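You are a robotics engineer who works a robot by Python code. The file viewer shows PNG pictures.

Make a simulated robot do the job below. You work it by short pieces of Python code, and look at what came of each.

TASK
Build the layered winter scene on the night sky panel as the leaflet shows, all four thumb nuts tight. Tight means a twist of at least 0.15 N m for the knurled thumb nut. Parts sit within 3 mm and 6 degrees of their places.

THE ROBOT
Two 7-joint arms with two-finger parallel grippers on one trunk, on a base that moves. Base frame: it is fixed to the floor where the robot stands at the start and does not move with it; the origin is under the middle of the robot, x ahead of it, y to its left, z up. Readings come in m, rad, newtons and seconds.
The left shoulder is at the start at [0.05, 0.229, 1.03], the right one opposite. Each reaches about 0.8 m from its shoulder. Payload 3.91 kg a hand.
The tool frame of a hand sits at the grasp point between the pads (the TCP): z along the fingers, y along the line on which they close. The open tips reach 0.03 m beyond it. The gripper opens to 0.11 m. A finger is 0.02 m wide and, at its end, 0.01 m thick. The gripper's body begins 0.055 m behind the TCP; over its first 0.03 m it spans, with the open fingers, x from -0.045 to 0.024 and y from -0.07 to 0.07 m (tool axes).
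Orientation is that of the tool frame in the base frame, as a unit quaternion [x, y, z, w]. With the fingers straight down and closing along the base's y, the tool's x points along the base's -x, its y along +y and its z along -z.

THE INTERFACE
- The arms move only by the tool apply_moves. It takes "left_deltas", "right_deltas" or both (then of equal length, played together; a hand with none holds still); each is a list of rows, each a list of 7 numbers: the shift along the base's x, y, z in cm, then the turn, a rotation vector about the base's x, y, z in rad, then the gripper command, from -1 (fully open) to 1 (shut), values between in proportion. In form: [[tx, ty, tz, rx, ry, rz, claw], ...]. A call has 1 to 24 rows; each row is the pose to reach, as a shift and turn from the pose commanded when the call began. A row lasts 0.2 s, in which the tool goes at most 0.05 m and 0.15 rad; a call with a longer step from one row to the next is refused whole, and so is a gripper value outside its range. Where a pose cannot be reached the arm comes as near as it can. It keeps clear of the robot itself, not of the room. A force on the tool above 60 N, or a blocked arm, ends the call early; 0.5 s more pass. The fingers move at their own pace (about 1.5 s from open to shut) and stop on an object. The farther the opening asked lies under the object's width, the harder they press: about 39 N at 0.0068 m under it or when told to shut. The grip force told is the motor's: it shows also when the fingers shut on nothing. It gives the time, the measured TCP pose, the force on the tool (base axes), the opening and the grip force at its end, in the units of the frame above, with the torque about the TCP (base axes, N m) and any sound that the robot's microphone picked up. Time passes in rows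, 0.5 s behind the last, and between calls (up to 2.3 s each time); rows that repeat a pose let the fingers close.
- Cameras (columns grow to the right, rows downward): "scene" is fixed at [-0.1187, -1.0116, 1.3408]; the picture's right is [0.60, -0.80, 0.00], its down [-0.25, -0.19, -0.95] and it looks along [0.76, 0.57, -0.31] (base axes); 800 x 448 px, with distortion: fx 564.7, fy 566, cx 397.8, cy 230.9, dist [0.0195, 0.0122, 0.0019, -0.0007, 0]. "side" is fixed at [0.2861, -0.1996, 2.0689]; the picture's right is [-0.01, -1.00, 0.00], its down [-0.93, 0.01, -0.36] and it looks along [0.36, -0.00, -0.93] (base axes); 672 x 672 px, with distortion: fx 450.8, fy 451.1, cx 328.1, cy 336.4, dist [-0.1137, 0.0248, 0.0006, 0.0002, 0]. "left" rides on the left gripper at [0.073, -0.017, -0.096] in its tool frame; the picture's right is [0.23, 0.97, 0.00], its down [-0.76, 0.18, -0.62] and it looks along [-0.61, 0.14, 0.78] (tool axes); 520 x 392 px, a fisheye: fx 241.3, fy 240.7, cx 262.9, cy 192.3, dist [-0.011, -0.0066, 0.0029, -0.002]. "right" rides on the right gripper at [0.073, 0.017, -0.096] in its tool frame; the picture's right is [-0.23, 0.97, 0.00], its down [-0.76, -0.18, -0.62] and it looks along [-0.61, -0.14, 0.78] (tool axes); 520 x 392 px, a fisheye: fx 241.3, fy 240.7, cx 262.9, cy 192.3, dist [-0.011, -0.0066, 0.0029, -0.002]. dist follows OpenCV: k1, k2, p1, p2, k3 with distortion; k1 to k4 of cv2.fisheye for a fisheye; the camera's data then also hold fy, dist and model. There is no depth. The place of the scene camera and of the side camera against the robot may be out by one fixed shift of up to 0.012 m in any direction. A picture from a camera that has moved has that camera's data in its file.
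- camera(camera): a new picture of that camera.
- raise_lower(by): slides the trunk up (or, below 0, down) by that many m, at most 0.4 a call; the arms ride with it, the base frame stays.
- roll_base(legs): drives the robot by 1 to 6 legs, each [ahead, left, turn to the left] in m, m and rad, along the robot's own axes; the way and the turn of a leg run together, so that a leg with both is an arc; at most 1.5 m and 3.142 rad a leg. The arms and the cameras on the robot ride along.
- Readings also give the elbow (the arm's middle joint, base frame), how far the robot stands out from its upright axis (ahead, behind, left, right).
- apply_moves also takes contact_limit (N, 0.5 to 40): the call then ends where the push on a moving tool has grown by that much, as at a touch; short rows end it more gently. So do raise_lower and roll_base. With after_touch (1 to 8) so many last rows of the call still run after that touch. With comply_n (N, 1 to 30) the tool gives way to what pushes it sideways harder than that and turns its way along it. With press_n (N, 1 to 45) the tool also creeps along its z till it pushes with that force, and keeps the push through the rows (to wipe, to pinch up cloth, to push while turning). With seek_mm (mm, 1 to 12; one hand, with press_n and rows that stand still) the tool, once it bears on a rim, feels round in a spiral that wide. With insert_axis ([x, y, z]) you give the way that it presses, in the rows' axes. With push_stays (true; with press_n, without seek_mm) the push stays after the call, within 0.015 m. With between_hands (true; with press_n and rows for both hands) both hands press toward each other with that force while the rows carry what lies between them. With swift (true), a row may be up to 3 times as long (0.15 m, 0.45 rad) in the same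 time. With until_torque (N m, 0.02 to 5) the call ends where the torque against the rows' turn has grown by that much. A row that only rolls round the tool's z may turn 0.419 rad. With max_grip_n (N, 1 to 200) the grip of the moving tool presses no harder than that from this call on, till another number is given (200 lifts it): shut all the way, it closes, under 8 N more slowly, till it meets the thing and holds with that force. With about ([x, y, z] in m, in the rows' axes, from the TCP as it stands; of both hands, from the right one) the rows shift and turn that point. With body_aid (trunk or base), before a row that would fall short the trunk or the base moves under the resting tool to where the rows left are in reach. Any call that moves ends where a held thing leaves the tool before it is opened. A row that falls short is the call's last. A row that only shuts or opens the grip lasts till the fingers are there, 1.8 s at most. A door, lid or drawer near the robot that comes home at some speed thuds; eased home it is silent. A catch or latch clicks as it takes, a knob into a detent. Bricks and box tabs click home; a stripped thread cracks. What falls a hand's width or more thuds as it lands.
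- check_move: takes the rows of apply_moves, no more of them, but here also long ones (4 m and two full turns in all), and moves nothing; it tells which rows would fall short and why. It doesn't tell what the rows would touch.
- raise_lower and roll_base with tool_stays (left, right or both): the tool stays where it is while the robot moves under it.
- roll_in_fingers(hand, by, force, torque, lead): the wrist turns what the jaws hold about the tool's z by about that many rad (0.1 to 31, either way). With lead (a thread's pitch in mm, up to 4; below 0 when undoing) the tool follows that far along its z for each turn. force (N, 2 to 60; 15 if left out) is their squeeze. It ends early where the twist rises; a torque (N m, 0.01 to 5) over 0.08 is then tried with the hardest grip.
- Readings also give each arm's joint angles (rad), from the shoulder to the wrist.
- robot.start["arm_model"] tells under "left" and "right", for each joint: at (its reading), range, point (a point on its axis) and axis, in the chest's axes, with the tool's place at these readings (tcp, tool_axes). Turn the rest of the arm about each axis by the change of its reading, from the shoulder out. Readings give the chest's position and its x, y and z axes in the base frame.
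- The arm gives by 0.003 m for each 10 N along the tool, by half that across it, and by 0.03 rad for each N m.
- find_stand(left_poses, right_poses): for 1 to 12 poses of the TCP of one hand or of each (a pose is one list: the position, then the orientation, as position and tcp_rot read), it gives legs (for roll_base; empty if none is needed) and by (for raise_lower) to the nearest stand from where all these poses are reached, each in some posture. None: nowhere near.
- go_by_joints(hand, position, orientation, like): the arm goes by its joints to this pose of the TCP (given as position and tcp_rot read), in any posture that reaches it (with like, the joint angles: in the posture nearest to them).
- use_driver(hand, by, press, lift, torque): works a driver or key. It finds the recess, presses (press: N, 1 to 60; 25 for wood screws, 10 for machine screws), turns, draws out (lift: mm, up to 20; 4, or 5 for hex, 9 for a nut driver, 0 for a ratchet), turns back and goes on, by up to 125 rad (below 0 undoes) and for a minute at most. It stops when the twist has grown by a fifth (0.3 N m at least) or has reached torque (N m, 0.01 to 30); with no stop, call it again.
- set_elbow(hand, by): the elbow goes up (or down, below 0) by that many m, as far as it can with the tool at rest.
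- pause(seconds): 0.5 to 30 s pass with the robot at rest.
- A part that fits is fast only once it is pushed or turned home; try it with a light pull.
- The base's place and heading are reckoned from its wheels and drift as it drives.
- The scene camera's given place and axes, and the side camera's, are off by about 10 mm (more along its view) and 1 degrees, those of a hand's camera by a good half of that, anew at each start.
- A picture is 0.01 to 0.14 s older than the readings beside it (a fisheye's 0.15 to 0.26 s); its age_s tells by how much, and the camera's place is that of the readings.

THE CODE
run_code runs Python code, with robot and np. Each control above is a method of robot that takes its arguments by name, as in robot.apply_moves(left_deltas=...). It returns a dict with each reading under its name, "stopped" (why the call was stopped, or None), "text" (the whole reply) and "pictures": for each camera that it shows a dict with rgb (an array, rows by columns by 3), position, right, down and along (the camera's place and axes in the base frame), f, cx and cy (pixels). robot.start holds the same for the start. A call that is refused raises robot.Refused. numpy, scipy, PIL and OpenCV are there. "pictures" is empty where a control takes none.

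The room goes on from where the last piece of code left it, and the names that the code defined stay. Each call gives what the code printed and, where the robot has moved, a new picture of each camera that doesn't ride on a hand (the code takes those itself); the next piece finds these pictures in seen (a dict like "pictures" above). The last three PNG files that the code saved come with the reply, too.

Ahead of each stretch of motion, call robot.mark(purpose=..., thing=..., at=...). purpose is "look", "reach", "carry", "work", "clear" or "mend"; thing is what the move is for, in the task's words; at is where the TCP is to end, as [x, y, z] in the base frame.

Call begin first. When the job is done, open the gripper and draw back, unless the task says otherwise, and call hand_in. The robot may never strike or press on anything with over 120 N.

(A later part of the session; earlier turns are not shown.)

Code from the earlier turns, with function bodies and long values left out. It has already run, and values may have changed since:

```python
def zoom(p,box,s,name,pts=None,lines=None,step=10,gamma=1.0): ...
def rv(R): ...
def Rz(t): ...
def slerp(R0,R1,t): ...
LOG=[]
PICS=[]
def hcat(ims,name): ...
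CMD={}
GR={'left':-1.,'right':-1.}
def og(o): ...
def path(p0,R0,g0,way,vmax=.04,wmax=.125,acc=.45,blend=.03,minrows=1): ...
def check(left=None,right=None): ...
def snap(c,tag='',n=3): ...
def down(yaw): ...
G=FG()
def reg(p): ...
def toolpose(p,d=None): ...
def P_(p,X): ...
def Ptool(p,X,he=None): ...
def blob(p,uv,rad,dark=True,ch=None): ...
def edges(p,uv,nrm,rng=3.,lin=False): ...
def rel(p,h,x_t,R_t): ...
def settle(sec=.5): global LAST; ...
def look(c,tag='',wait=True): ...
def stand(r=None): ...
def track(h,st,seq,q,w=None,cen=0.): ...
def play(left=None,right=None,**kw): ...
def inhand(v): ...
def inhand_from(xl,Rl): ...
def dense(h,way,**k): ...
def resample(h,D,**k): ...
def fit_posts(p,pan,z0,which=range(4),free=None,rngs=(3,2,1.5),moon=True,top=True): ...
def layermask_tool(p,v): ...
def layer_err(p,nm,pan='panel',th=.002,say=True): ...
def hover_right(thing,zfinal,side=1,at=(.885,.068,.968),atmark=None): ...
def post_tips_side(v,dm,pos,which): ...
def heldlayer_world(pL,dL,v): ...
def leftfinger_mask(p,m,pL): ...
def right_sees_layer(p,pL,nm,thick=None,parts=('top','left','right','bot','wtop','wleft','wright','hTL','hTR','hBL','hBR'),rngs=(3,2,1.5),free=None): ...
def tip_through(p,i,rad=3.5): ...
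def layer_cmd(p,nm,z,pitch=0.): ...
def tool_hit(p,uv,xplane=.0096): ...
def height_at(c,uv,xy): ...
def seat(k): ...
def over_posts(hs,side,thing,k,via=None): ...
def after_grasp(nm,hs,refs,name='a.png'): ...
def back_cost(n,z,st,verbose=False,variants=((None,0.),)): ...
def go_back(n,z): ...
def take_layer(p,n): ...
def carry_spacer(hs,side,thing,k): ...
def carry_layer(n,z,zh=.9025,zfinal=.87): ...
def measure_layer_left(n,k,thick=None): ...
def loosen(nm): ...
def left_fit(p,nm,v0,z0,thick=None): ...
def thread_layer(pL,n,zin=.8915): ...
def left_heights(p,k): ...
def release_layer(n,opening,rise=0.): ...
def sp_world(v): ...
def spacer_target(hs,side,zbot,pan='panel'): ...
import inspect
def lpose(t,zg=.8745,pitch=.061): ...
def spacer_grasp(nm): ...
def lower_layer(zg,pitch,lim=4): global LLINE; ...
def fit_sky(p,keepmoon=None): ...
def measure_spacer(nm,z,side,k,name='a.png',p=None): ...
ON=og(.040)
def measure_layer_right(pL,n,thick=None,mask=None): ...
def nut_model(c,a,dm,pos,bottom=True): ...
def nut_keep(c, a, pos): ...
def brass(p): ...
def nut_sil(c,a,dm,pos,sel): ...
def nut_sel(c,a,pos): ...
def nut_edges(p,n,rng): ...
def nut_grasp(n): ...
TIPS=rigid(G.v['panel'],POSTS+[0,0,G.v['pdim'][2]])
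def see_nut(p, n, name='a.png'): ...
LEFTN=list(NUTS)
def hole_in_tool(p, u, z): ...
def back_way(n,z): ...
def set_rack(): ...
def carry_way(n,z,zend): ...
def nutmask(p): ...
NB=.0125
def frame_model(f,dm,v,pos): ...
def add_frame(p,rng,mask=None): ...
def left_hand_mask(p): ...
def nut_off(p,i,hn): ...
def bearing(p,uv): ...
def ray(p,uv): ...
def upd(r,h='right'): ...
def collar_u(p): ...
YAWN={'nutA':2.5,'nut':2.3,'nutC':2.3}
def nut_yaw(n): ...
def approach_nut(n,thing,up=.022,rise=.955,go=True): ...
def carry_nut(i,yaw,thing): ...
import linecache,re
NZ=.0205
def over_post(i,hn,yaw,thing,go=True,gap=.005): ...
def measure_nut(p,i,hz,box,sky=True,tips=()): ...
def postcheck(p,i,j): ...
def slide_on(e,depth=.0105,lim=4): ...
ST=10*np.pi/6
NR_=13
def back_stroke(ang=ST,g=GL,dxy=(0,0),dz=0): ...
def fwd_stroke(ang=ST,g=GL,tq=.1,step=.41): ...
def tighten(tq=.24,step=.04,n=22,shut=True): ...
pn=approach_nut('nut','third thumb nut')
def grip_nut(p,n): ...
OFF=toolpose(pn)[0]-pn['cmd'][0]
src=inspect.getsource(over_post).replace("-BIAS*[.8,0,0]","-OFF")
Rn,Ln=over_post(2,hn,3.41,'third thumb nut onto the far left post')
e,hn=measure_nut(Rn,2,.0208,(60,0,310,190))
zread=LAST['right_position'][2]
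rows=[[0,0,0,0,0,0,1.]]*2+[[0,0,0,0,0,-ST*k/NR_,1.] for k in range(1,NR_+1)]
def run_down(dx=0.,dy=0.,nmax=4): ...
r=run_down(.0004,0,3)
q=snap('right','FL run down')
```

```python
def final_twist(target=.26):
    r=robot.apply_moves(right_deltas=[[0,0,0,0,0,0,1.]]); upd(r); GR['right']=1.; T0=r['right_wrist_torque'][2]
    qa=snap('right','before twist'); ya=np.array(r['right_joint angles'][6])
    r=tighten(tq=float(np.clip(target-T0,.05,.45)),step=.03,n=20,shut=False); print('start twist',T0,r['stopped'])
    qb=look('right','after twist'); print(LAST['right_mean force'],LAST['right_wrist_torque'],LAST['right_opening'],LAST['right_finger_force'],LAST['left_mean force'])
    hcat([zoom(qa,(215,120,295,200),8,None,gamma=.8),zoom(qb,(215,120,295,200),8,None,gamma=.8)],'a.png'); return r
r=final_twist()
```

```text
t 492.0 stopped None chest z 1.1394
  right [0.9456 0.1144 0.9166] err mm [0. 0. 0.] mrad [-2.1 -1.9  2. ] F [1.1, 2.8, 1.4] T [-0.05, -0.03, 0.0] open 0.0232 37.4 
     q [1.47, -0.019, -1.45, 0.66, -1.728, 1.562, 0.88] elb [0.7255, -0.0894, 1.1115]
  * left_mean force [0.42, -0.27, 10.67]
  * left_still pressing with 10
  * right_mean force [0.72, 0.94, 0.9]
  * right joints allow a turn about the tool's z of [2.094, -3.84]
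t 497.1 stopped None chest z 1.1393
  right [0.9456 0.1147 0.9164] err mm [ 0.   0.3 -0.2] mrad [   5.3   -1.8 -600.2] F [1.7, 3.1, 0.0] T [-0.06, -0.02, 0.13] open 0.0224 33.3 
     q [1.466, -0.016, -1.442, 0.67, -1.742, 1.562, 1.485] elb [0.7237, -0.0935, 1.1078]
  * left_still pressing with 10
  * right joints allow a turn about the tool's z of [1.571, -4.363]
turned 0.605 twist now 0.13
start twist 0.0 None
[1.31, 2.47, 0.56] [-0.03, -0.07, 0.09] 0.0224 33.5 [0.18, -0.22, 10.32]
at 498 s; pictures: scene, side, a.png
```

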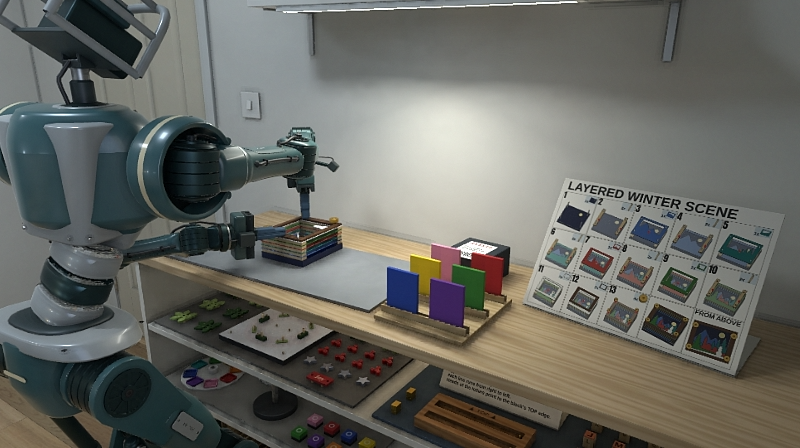

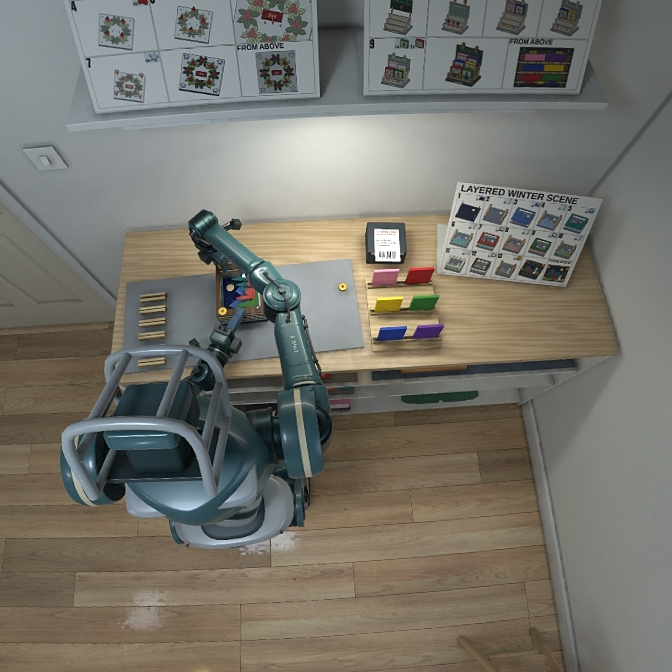

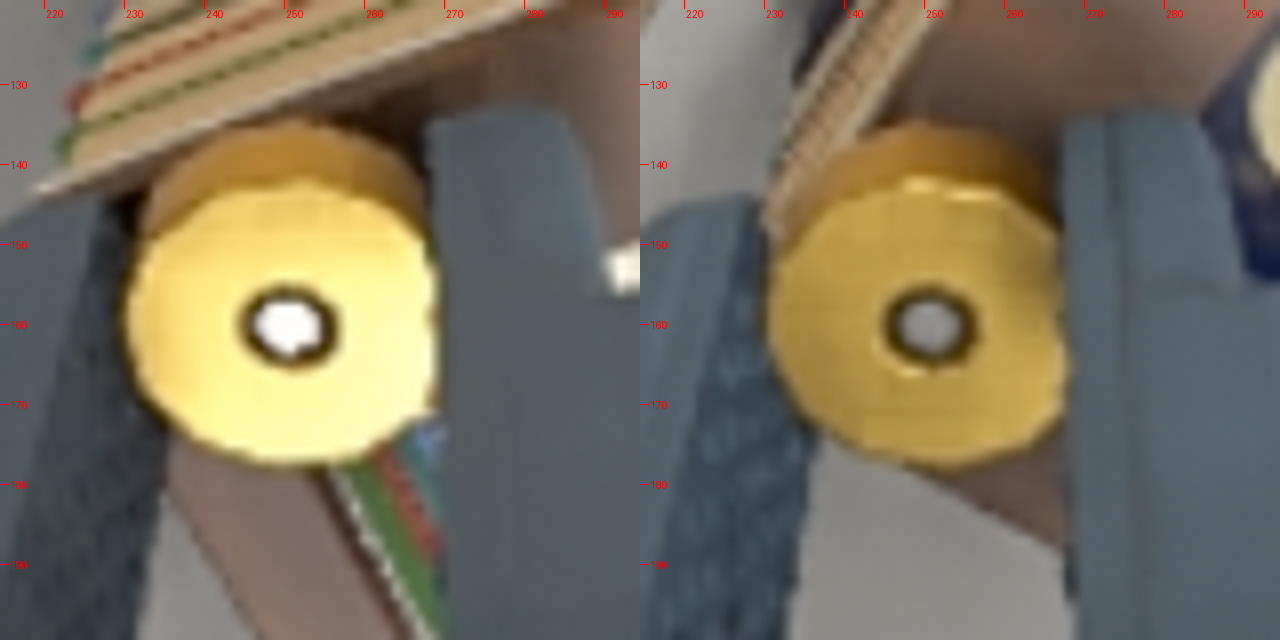

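```python
def nut_angle(p,z=.0208,c=None,show=False):
    # angle of a corner of the nut in the tool frame, from the brass outline (far rim on top, near rim below)
    if 'vars' not in p: reg(p)
    b=brass(p); out=[]
    th=np.r_[np.arange(-50,51,2.),np.arange(130,231,2.)]*np.pi/180
    zz=np.where(np.cos(th)>0,z+.0086,z+.0004)
    f=lambda r:Ptool(p,np.c_[r*np.cos(th)-.0002,r*np.sin(th),zz])
    a=f(.0123); n=f(.0133)-a; sc=np.linalg.norm(n,axis=1); n/=sc[:,None]
    res=[]
    for img,sel in((p,np.cos(th)<0),(p,np.cos(th)>0)):
        me,st_=edges(img,a,n,1.6); rr=((me-a)*n).sum(1)/sc; m=sel&(st_>5)&(np.abs(np.sin(th))<.72)
        t=th[m]; t0=np.where(np.cos(t)<0,t-np.pi,t); A=np.c_[np.cos(12*t),np.sin(12*t),np.ones(len(t)),t0,t0**2]; w=np.ones(len(t))
        for it in range(4):
            co=np.linalg.lstsq(A*w[:,None],rr[m]*w,rcond=None)[0]; w=1/np.sqrt(1+((A@co-rr[m])/.15)**2)
        res.append((round(np.arctan2(co[1],co[0])/12,3),round(np.hypot(*co[:2]),2)))
    return res
for p in PICS:
    if p['cam']=='right' and p['tag'] in('nutD gripped','nutA2 gripped','nut over 3','FR before last','FR after last','nut gripped','nut over 2','FL stroke 1','FL run down','before twist','after twist'):
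        print(p['tag'],'q7',p['q'][6],'open',p['open'],'T',p['r']['right_wrist_torque'][2] if 'right_wrist_torque' in p['r'] else None,nut_angle(p))
```

```text
nutD gripped q7 -1.492 open 0.0231 T -0.01 [(np.float64(0.188), np.float64(0.08)), (np.float64(-0.237), np.float64(0.12))]
nutA2 gripped q7 -1.904 open 0.0231 T -0.03 [(np.float64(-0.242), np.float64(0.14)), (np.float64(-0.217), np.float64(0.19))]
nut over 3 q7 -2.594 open 0.0231 T -0.01 [(np.float64(-0.182), np.float64(0.15)), (np.float64(-0.253), np.float64(0.19))]
FR before last q7 1.127 open 0.0221 T 0.18 [(np.float64(-0.225), np.float64(0.15)), (np.float64(-0.159), np.float64(0.29))]
FR after last q7 1.26 open 0.0221 T -0.17 [(np.float64(-0.163), np.float64(0.21)), (np.float64(-0.188), np.float64(0.18))]
nut gripped q7 -1.257 open 0.0231 T -0.04 [(np.float64(0.257), np.float64(0.16)), (np.float64(0.238), np.float64(0.13))]
nut over 2 q7 -2.599 open 0.0232 T -0.03 [(np.float64(0.035), np.float64(0.17)), (np.float64(0.053), np.float64(0.22))]
FL stroke 1 q7 2.625 open 0.0222 T 0.02 [(np.float64(0.156), np.float64(0.53)), (np.float64(-0.129), np.float64(0.08))]
FL run down q7 0.88 open 0.024 T 0.02 [(np.float64(-0.147), np.float64(0.11)), (np.float64(-0.09), np.float64(0.07))]
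before twist q7 0.88 open 0.0232 T 0.0 [(np.float64(-0.135), np.float64(0.13)), (np.float64(-0.076), np.float64(0.05))]
after twist q7 1.487 open 0.0224 T 0.09 [(np.float64(0.051), np.float64(0.17)), (np.float64(-0.043), np.float64(0.08))]
at 498 s; pictures: none, as the robot has not moved
```

```python
def more(ang=.3,n=6,safety=.3):
    r=tighten(tq=safety,step=ang/n,n=n,shut=False); return r
r=more(); qa=look('right','FL more'); print(LAST['right_wrist_torque'],LAST['right_mean force'],LAST['right_opening'],LAST['right_finger_force'])
zoom(qa,(215,120,295,200),8,'a.png',gamma=.8)
```

```text
t 499.3 stopped None chest z 1.1393
  right [0.9459 0.1147 0.9163] err mm [ 0.3  0.  -0.1] mrad [  -0.1    3.  -294.1] F [1.6, 3.1, 1.1] T [-0.02, 0.07, 0.21] open 0.0222 33.4 
     q [1.464, -0.021, -1.435, 0.658, -1.747, 1.566, 1.773] elb [0.7234, -0.093, 1.1107]
  * left_still pressing with 10
  * right joints allow a turn about the tool's z of [1.222, -4.712]
turned 0.286 twist now 0.21
[-0.06, 0.01, 0.19] [1.34, 3.04, 1.01] 0.0222 33.4
at 500 s; pictures: scene, side, a.png
```

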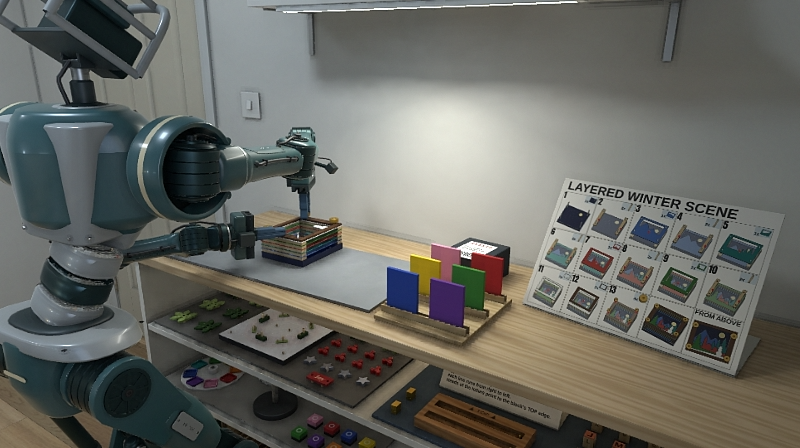

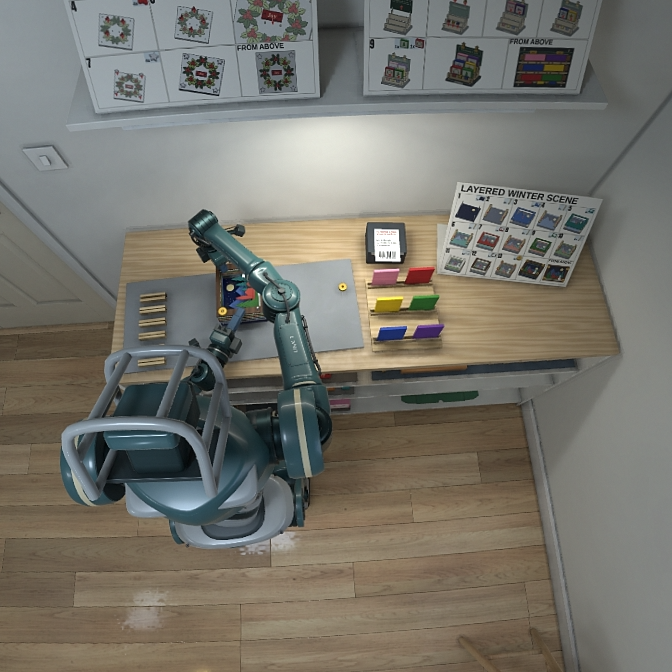

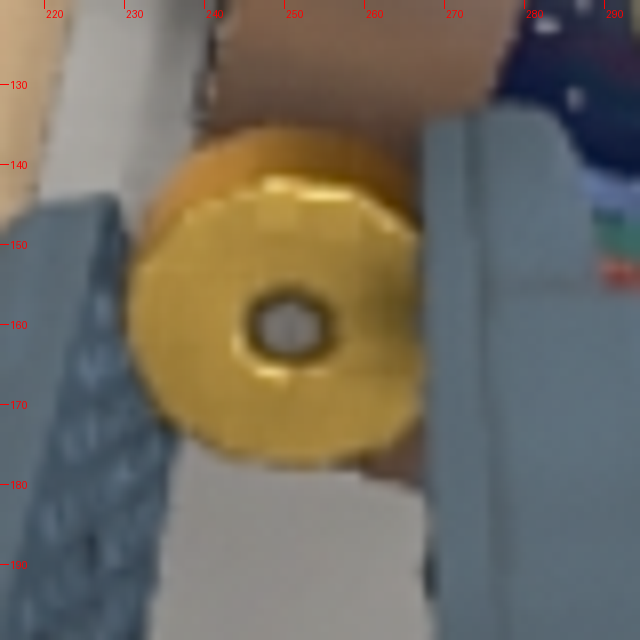

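```python
r=more(.2,4); qa=look('right','FL more'); print(LAST['right_wrist_torque'],LAST['right_mean force'],LAST['right_opening'],LAST['right_finger_force']); print(r['text'][-120:])
zoom(qa,(215,120,295,200),8,'a.png',gamma=.8)
```

```text
t 501.3 stopped None chest z 1.1393
  right [0.946  0.1146 0.9163] err mm [ 0.1 -0.1  0. ] mrad [   0.5    0.1 -197.3] F [2.1, 3.0, -1.0] T [0.02, 0.09, 0.31] open 0.0222 33.6 
     q [1.463, -0.019, -1.431, 0.663, -1.752, 1.567, 1.976] elb [0.7235, -0.0913, 1.1078]
  * left_still pressing with 10
  * right joints allow a turn about the tool's z of [1.047, -4.887]
turned 0.201 twist now 0.31
[0.03, -0.14, 0.25] [1.12, 2.61, -0.27] 0.0222 33.2
tion: [0.341, 0.0603, 1.1393]
chest axes: [[0.9902, 0.1396, 0.0006], [-0.1396, 0.9902, -0.0004], [-0.0006, 0.0003, 1.0]]
at 502 s; pictures: scene, side, a.png
```

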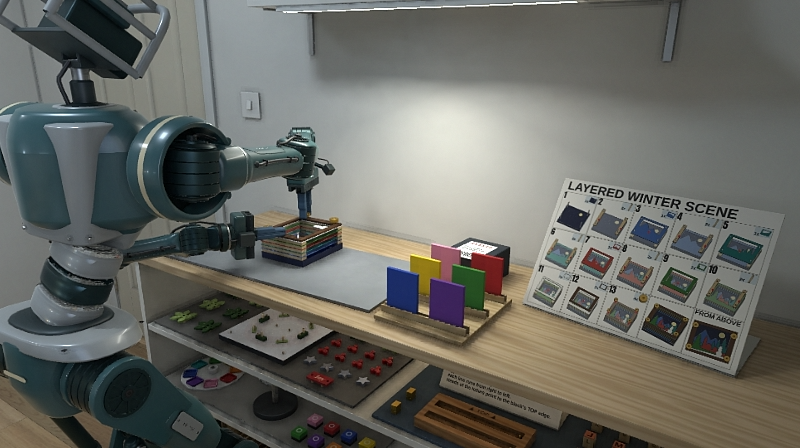

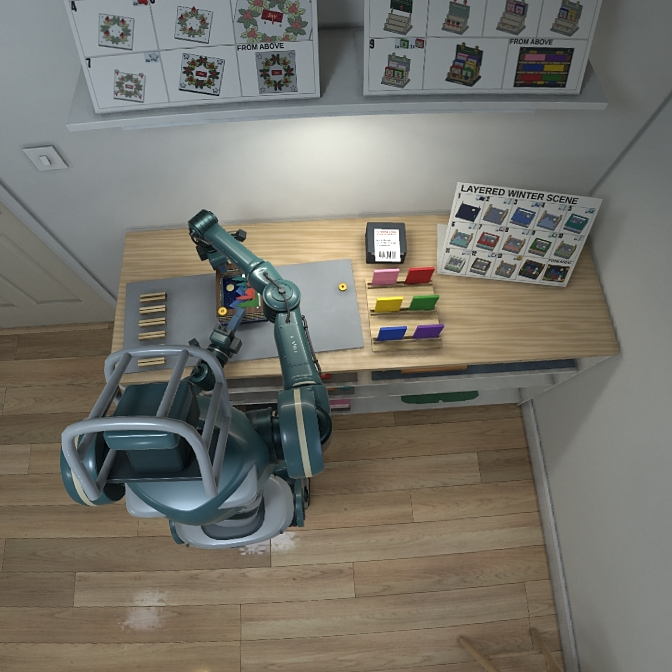

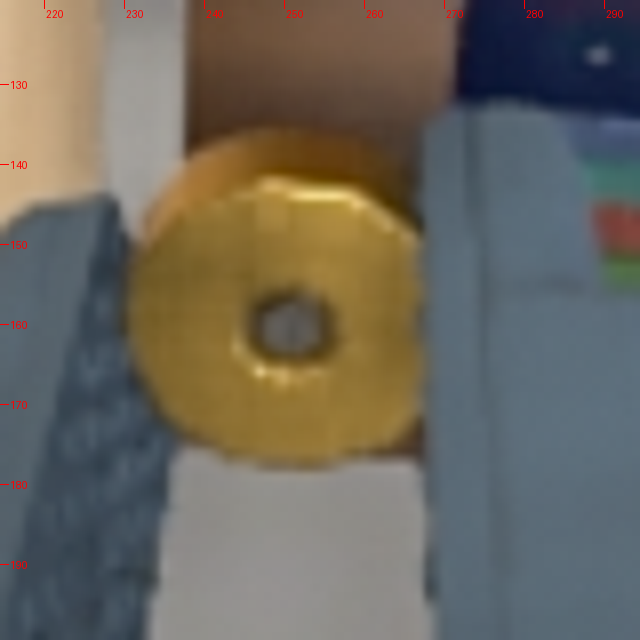

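```python
p0,R0=CMD['right']; yaw0=np.arctan2(R0[1,0],R0[0,0]); print(yaw0)
yFR=[np.arctan2(p['tcp'][1][1,0],p['tcp'][1][0,0]) for p in PICS if p['tag']=='FR after last'][0]; print(yFR)
G36=og(.036); xt=p0+TIPS[3]-TIPS[2]+[.0002,.0004,.0005]; Rt=Rz(yFR-yaw0)@R0
robot.mark(purpose='reach',thing='second thumb nut, to check its twist',at=[float(v) for v in xt])
s=[(p0,R0,G36)]+path(p0,R0,G36,[(p0+[0,0,.026],R0,G36,.008),(xt+[0,0,.026],Rt,G36,.008),(xt,Rt,G36)],vmax=.024)
s=s[:-1]+[(xt+(s[-2][0]-xt)*.3,Rt,G36),s[-1]]
for a in s: print(a[0])
t=check(right=s); assert 'every row' in t,t
r=play(right=s); assert not r['stopped']
q=look('right','FR recheck'); u=blob(q,Ptool(q,np.array([[0,0,.0212]]))[0],4.6,dark=False); print(u,hole_in_tool(q,u,.0212)*1e3)
zoom(q,(195,110,315,210),7,'a.png',gamma=.8,pts=[u,Ptool(q,np.array([[0,0,.0212]]))[0]])
```

```text
-1.1577010250348638
-0.4642471024911433
[0.946  0.1146 0.9163]
[0.946  0.1146 0.9267]
[0.9467 0.108  0.9423]
[0.9484 0.0908 0.9424]
[0.9501 0.0736 0.9425]
[0.9519 0.0564 0.9426]
[0.9536 0.0392 0.9427]
[0.9553 0.022  0.9428]
[0.956  0.0155 0.9272]
[0.956  0.0155 0.9199]
[0.956  0.0155 0.9168]
t 504.6 stopped None chest z 1.1393
  right [0.9561 0.0147 0.9164] err mm [ 0.1 -0.8 -0.4] mrad [  0.5  -1.7 -14.6] F [0.4, 0.3, 0.0] T [0.01, 0.01, 0.02] open 0.0363 0.0 
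     q [1.45, 0.288, -1.44, 0.948, -1.719, 1.578, 1.272] elb [0.7298, -0.1857, 1.1034]
  * left_still pressing with 10
  * right joints allow a turn about the tool's z of [1.745, -4.189]
[251.1558 160.3321] [ 0.3363  0.2918 21.2   ]
at 505 s; pictures: scene, side, a.png
```

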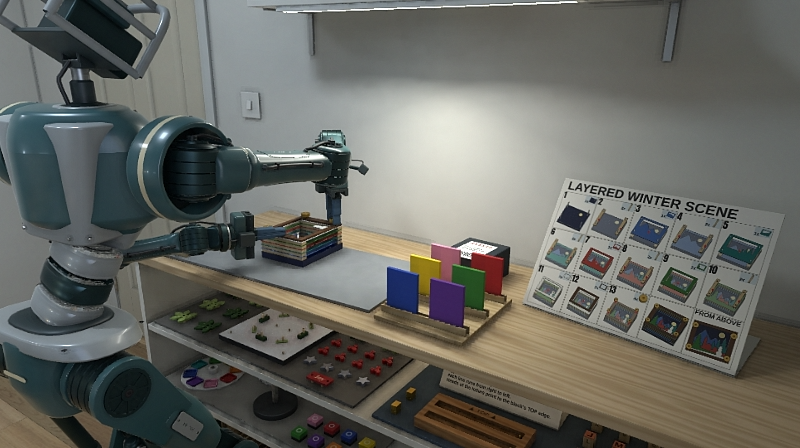

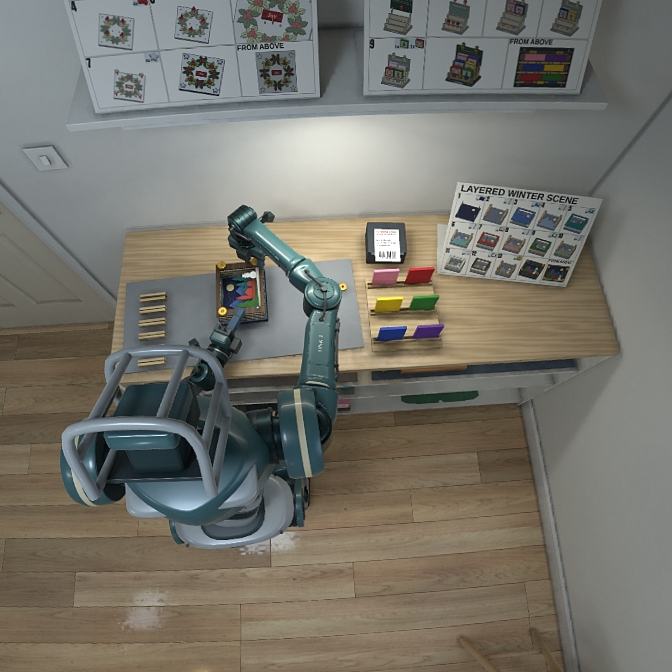

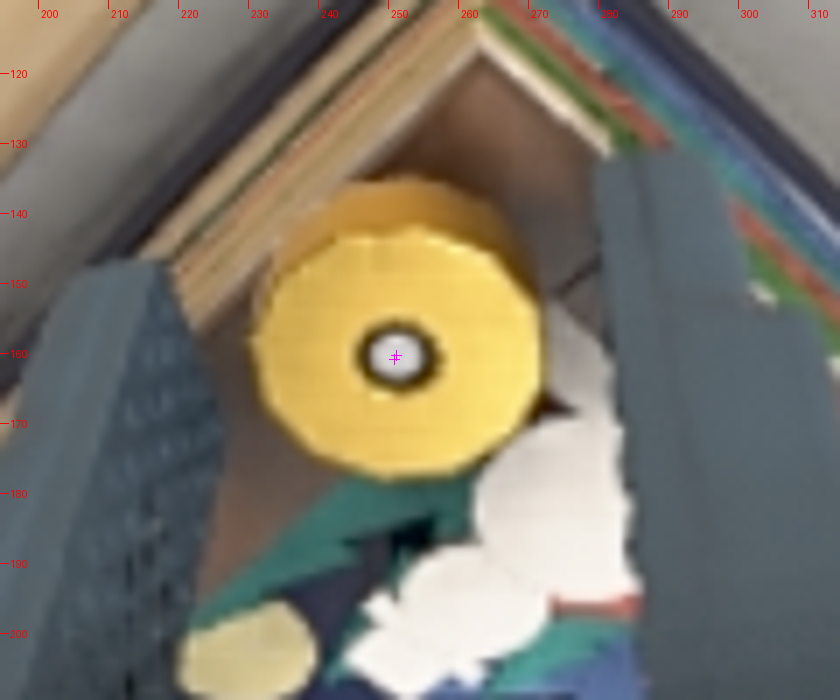

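```python
robot.mark(purpose='work',thing='tighten the second thumb nut, far right post',at=[float(v) for v in CMD['right'][0]])
r=tighten(tq=.35,step=.05,n=4,shut=True); qa=look('right','FR more'); print(LAST['right_wrist_torque'],LAST['right_mean force'],LAST['right_opening'],LAST['right_finger_force']); print(r['text'][-120:])
zoom(qa,(215,120,295,200),8,'a.png',gamma=.8)
```

```text
t 507.5 stopped None chest z 1.1393
  right [0.9561 0.0145 0.9169] err mm [ 0.1 -1.   0.1] mrad [  -5.     0.1 -203.9] F [-1.1, -1.4, -0.1] T [-0.06, 0.03, 0.18] open 0.0224 38.8 
     q [1.45, 0.284, -1.436, 0.948, -1.726, 1.583, 1.461] elb [0.7294, -0.1866, 1.1056]
  * left_still pressing with 10
  * right joints allow a turn about the tool's z of [1.571, -4.363]
turned 0.189 twist now 0.18
[-0.1, -0.06, 0.12] [-1.56, -2.05, 0.33] 0.0224 38.5
position: [0.3409, 0.06, 1.1393]
chest axes: [[0.9902, 0.1395, 0.0008], [-0.1395, 0.9902, 0.0], [-0.0008, -0.0002, 1.0]]
at 508 s; pictures: scene, side, a.png
```

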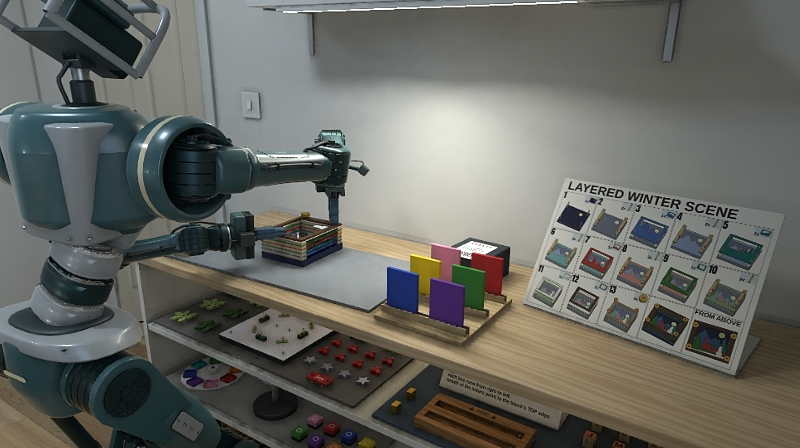

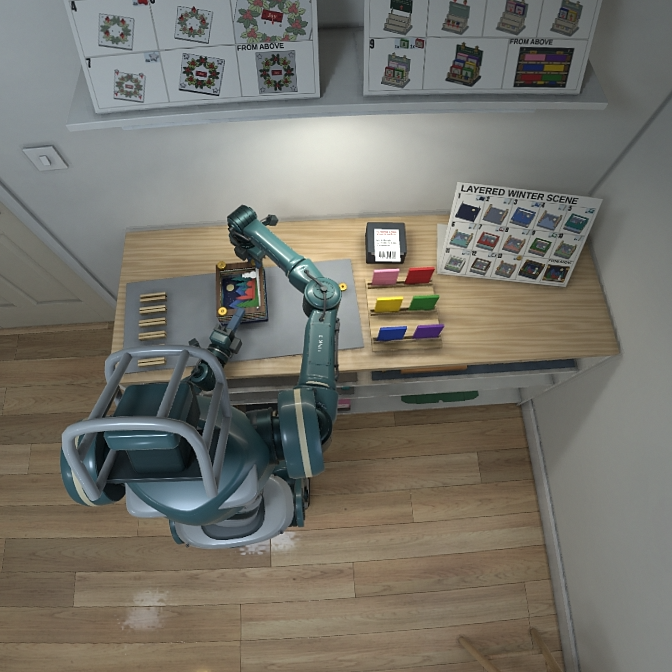

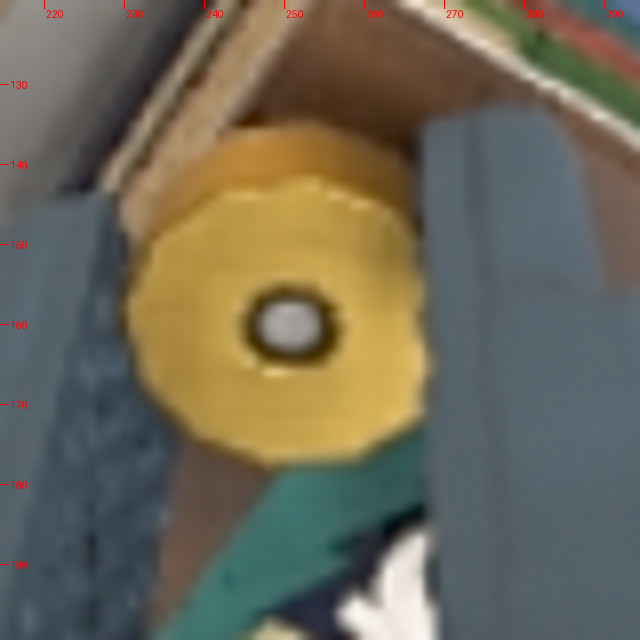

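```python
r=more(.35,7,.25); qb=look('right','FR more'); print(LAST['right_wrist_torque'],LAST['right_mean force'],LAST['right_opening'],LAST['right_finger_force']); print(r['text'][-120:])
Ts=[]
for k in range(4): settle(); Ts.append(LAST['right_wrist_torque'][2])
print(Ts)
hcat([zoom(qa,(215,120,295,200),8,None,gamma=.8),zoom(qb,(215,120,295,200),8,None,gamma=.8)],'a.png')
```

```text
t 511.2 stopped stopped in row 7 (right hand): the torque grew by the amount asked; the commanded pose is now the measured one chest z 1.1393
  right [0.9562 0.0148 0.9168] err mm [ 0.1  0.3 -0.1] mrad [   1.2    1.6 -308.3] F [-1.8, -3.0, 0.1] T [0.01, 0.03, -0.08] open 0.0224 38.8 
     q [1.445, 0.281, -1.426, 0.941, -1.733, 1.588, 1.765] elb [0.7302, -0.1834, 1.1038]
  * left_still pressing with 10
  * right joints allow a turn about the tool's z of [1.222, -4.712]
  * stopped in row 7 (right hand) the torque grew by the amount asked; the commanded pose is now the measured one
turned 0.302 twist now -0.08
[-0.12, -0.09, 0.08] [-2.03, -2.49, 0.51] 0.0224 39.1
02, 1.0]]
stopped in row 7 (right hand): the torque grew by the amount asked; the commanded pose is now the measured one
[0.09, 0.06, 0.1, 0.04]
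at 514 s; pictures: scene, side, a.png
```

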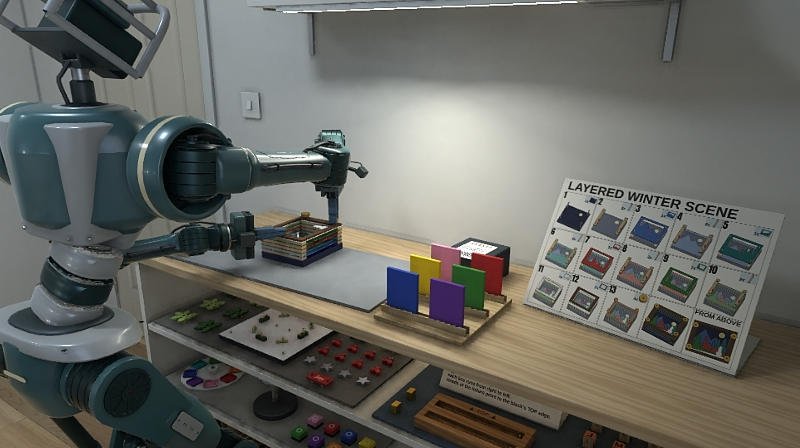

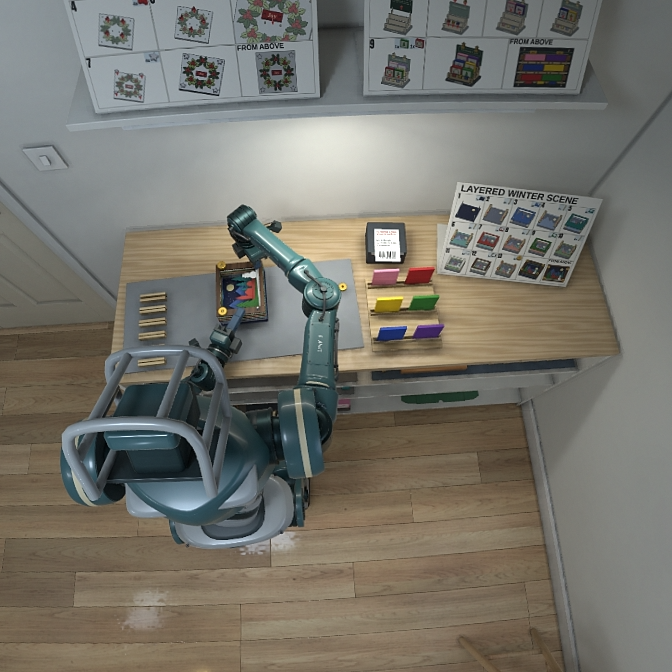

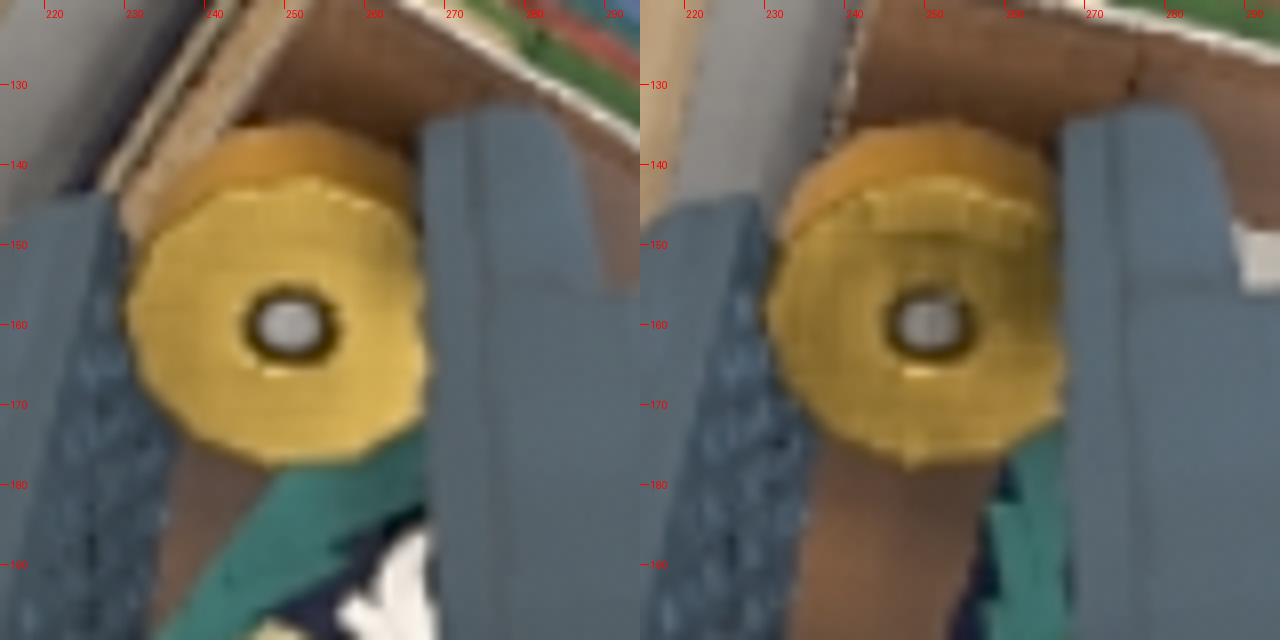

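```python
print({k for r_ in LOG for k in r_ if 'sound' in k or 'heard' in k or 'microphone' in k},[ (r_['time_s'],l) for r_ in LOG for l in r_['text'].split('\n') if any(w in l for w in('crack','thud','click','sound'))])
YAWN['nutC']=1.3; BIAS=np.array([0,0,0.])
robot.mark(purpose='clear',thing='second thumb nut',at=[float(v) for v in CMD['right'][0]+[0,0,.03]])
play(right=[(CMD['right'][0],CMD['right'][1],og(.036))])
exec(inspect.getsource(approach_nut).replace("vmax=.038","vmax=.038,wmax=.14"))
pn=approach_nut('nutC','fourth thumb nut'); see_nut(pn,'nutC')
```

```text
set() []
t 514.6 stopped None chest z 1.1393
  right [0.9568 0.0152 0.9171] err mm [0.6 0.4 0.3] mrad [0. 0. 0.] F [0.3, 0.7, 0.3] T [0.03, 0.01, 0.0] open 0.0359 0.0 
     q [1.447, 0.279, -1.428, 0.939, -1.733, 1.588, 1.765] elb [0.7317, -0.1802, 1.1057]
  * left_mean force [0.01, -0.18, 10.2]
  * left_still pressing with 10
  * right_mean force [-0.23, -0.47, 0.12]
  * right joints allow a turn about the tool's z of [1.222, -4.712]
20 [ 1.33  0.98 -1.47  1.35 -1.68  1.44 -0.72] elbow [ 0.6407 -0.3771  1.0951]
t 518.9 stopped None chest z 1.1393
  right [ 0.9092 -0.2467  0.8643] err mm [0.6 0.8 1.6] mrad [-3.7 -5.1  7.1] F [-0.4, 0.3, -0.3] T [-0.02, 0.01, -0.04] open 0.0398 0.0 
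     q [1.312, 0.977, -1.454, 1.358, -1.695, 1.442, -0.728] elb [0.6403, -0.3765, 1.0925]
  * left_still pressing with 10
  * right joints allow a turn about the tool's z of [3.665, -2.269]
hole pred [251.5826 143.1734] seen [250.6739 142.7135]
nutC [ 0.9086 -0.2475  0.8202] angle [0.4697] yaw 1.2551405402247653 in tool mm [-0.6026 -1.3273 44.4378] tool-cmd [1.2562 0.2619 1.9122] (36, 0.62)
at 519 s; pictures: scene, side, a.png
```

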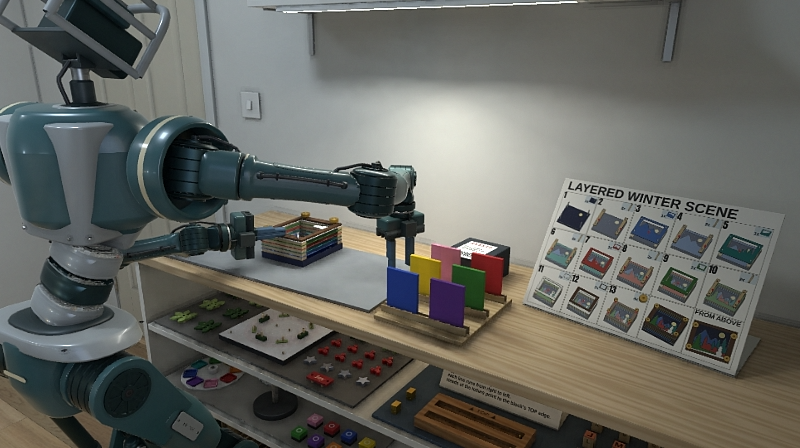

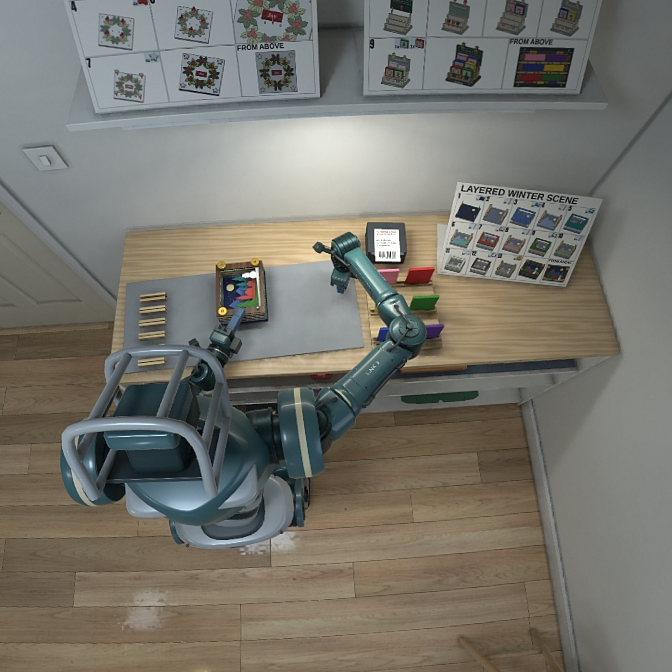

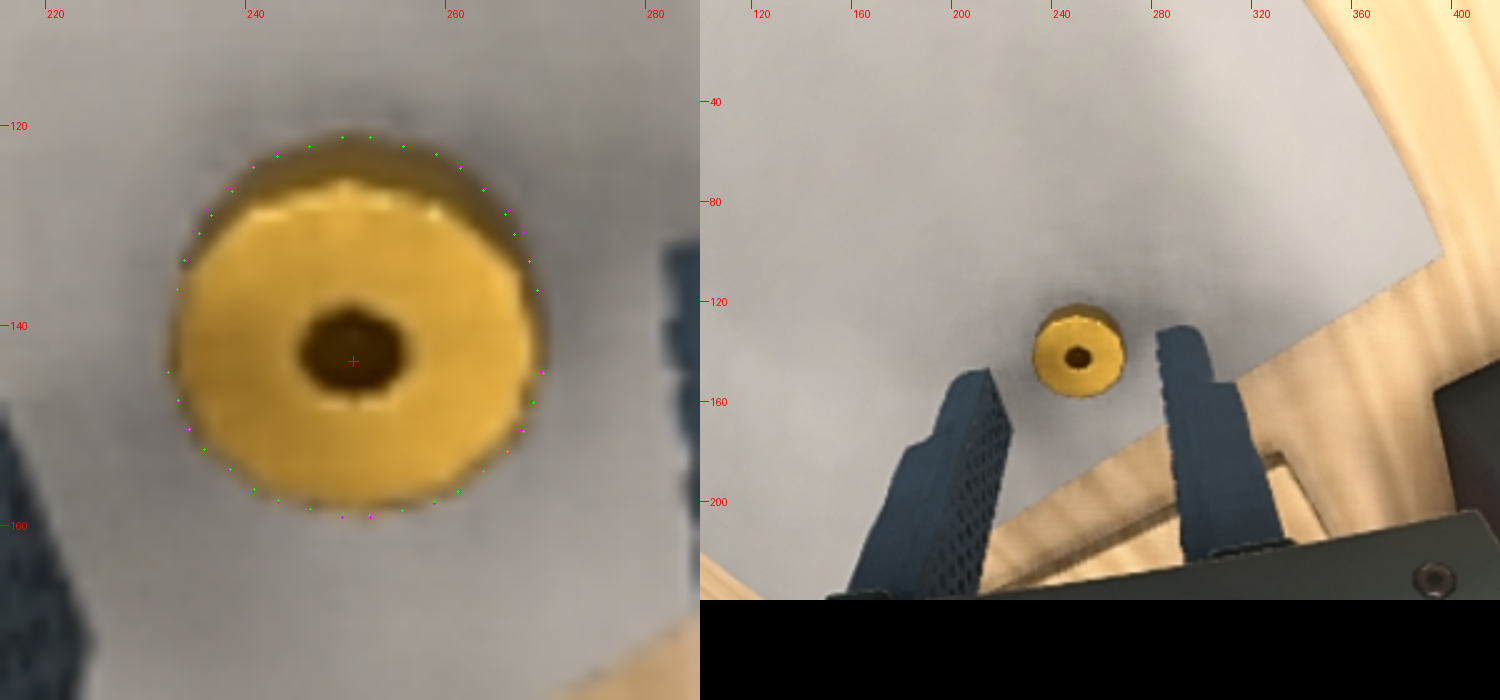

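```python
qn=grip_nut(pn,'nutC')
OFF=(toolpose(pn)[0]-pn['cmd'][0])*[.6,1,.7]; print(OFF)
src=''.join(linecache.getlines('code144')); src=src[:src.index('hn=np.array')].replace("-BIAS*[.8,0,0]","-OFF").replace("vmax=.03,acc=.6","vmax=.03,wmax=.142,acc=.6").replace("t=check(right=s)","t=check(right=s[:24])")
exec(src)
hn=np.array([0,0,.0208])
s=over_post(1,hn,3.72,'',go=False)
Rn,Ln=over_post(1,hn,3.72,'fourth thumb nut onto the near right post')
zoom(Rn,(100,0,460,240),3.5,'b.png',step=20,pts=P_(Rn,TIPS))
```

```text
shift [ -1.2943  -0.3802 -23.9427] [3.1036 4.2447 9.7561]
t 521.3 stopped None chest z 1.1393
  right [ 0.9079 -0.2471  0.8386] err mm [ 0.6  0.8 -0.2] mrad [-0.3 -4.7  1.8] F [0.5, -0.1, 0.9] T [0.0, -0.03, 0.0] open 0.0231 39.5 
     q [1.269, 0.963, -1.463, 1.33, -1.702, 1.391, -0.745] elb [0.6421, -0.3755, 1.0863]
  * left_mean force [0.35, -0.05, 10.56]
  * left_still pressing with 10
  * right_mean force [0.2, -0.26, 1.2]
  * right joints allow a turn about the tool's z of [3.665, -2.269]
top in tool 0.018899493982164745 0.0231 39.2
[0.0008 0.0003 0.0013]
Traceback (most recent call last):
  File "code166", line 3, in <module>
    src=''.join(linecache.getlines('code144')); src=src[:src.index('hn=np.array')].replace("-BIAS*[.8,0,0]","-OFF").replace("vmax=.03,acc=.6","vmax=.03,wmax=.142,acc=.6").replace("t=check(right=s)","t=check(right=s[:24])")
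                                                         ~~~~~~~~~^^^^^^^^^^^^^^^
ValueError: substring not found
at 522 s; pictures: scene, side
```

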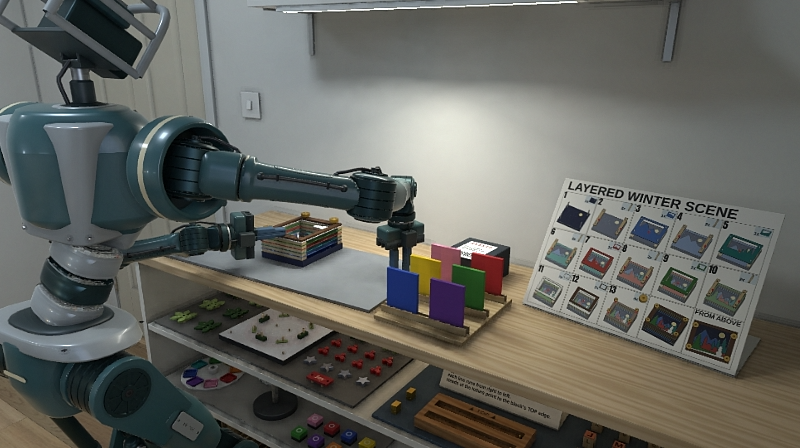

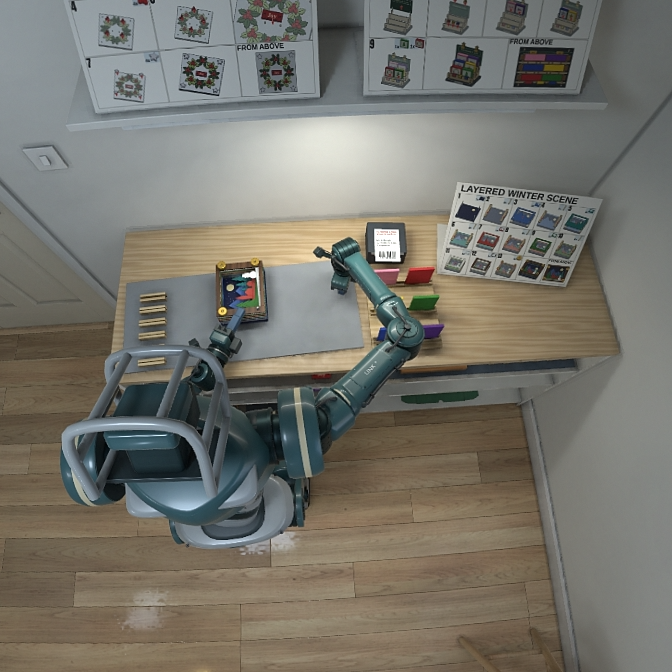

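```python
import inspect
def plan_over(i,hn,yaw,gap=.005):
    R=down(yaw); x=TIPS[i]+np.array([0,0,gap+hn[2]+NB])-R@np.r_[hn[:2],0]-OFF
    p0,R0=CMD['right']
    first=[(p0+np.array([0,0,d]),R0,1.) for d in (.003,.012)]
    p1=first[-1][0]
    m=p1+(x-p1)*.3; m[2]=.958
    way=[(p1+np.array([0,0,.035]),R0,1.,.03),(m,slerp(R0,R,.4),1.,.04),(x+np.array([0,0,.018]),slerp(R0,R,.97),1.,.02),(x,R,1.)]
    s=first+path(p1,R0,1.,way,vmax=.03,wmax=.142,acc=.6)
    return s,x,R
hnC=np.array([0,0,.0195])
s,xC,RC=plan_over(1,hnC,3.72)
print(len(s),xC)
for a in s: print(np.round(a[0],4), round(float(np.arctan2(-a[1][1,0],-a[1][0,0])),3))
print(check(right=s[:24]))
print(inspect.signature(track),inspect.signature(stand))
import dis
dis.dis(over_post)
```

```text
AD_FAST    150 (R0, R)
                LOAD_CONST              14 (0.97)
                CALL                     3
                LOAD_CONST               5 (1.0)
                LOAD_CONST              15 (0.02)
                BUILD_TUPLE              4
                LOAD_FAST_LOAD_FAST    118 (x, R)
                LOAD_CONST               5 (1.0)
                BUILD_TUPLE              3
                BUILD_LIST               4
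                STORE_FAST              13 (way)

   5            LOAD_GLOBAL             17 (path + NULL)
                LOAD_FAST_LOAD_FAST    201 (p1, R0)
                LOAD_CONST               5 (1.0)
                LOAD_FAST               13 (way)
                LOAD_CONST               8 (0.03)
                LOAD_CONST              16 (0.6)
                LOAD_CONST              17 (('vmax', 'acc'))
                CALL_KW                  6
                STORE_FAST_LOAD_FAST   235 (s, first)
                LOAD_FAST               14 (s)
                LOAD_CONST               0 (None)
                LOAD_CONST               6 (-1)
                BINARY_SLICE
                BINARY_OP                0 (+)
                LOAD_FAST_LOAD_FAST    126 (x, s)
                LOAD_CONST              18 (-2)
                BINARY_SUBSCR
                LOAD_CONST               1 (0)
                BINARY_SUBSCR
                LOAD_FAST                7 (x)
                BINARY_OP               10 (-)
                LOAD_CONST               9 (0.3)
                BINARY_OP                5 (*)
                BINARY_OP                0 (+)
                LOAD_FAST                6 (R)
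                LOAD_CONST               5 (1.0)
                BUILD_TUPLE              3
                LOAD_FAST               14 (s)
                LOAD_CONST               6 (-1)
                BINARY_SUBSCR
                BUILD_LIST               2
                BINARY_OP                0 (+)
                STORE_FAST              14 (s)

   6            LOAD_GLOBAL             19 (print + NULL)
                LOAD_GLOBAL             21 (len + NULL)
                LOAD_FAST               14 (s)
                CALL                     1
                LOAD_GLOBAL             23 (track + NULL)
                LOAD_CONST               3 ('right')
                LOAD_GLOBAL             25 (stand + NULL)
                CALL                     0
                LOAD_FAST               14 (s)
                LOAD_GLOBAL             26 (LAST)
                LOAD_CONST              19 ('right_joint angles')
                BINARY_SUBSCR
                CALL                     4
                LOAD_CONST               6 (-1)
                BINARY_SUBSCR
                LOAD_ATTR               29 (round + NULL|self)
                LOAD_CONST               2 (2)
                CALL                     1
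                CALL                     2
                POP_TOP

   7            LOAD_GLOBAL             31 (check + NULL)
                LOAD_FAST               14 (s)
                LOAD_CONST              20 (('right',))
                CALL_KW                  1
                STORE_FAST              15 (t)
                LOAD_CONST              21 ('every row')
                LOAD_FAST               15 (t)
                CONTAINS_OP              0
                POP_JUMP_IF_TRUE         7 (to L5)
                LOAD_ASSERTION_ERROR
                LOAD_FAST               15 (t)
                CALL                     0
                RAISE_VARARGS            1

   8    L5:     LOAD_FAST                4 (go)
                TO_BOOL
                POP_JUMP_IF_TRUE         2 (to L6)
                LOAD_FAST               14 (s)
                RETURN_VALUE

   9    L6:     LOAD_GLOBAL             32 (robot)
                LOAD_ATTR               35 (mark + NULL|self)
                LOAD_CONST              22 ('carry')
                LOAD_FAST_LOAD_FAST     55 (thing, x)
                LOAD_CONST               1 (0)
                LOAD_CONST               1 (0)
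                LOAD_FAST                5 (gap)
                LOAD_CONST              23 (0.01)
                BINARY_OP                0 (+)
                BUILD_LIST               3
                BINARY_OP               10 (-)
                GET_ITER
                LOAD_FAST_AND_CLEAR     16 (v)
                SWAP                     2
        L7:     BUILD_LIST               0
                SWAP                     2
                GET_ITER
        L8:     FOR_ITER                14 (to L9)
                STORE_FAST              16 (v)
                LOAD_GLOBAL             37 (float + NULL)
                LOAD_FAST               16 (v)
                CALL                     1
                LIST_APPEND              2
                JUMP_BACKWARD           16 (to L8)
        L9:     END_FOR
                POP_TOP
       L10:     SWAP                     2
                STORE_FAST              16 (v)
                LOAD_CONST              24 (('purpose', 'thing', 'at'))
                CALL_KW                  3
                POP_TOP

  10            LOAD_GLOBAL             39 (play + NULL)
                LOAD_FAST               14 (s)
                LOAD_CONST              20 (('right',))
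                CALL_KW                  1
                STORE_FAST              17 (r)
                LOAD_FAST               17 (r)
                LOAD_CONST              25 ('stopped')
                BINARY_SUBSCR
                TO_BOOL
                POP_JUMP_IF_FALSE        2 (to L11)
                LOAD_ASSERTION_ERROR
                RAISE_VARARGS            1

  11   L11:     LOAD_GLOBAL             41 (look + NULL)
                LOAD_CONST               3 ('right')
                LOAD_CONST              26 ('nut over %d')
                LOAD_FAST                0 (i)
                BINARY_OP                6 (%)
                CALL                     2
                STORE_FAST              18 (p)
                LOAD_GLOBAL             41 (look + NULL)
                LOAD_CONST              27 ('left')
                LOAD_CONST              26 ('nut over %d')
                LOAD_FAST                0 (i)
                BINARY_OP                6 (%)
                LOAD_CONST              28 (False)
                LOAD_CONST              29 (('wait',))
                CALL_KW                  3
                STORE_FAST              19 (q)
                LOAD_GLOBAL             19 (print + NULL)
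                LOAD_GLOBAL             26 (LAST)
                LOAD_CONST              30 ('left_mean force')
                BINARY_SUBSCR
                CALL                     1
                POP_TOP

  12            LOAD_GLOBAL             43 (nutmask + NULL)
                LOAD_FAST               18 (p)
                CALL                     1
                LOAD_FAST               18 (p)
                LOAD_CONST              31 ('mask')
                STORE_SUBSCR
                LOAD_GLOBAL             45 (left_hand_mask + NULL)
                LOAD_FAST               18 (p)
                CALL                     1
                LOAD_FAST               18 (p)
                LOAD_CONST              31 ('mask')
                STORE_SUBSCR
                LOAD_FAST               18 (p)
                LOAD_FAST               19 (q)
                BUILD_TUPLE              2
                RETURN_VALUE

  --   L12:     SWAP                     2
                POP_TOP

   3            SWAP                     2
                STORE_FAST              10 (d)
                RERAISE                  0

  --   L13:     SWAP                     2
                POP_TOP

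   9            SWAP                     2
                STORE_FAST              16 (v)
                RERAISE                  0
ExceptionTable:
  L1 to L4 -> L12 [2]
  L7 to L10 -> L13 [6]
at 522 s; pictures: scene, side
```

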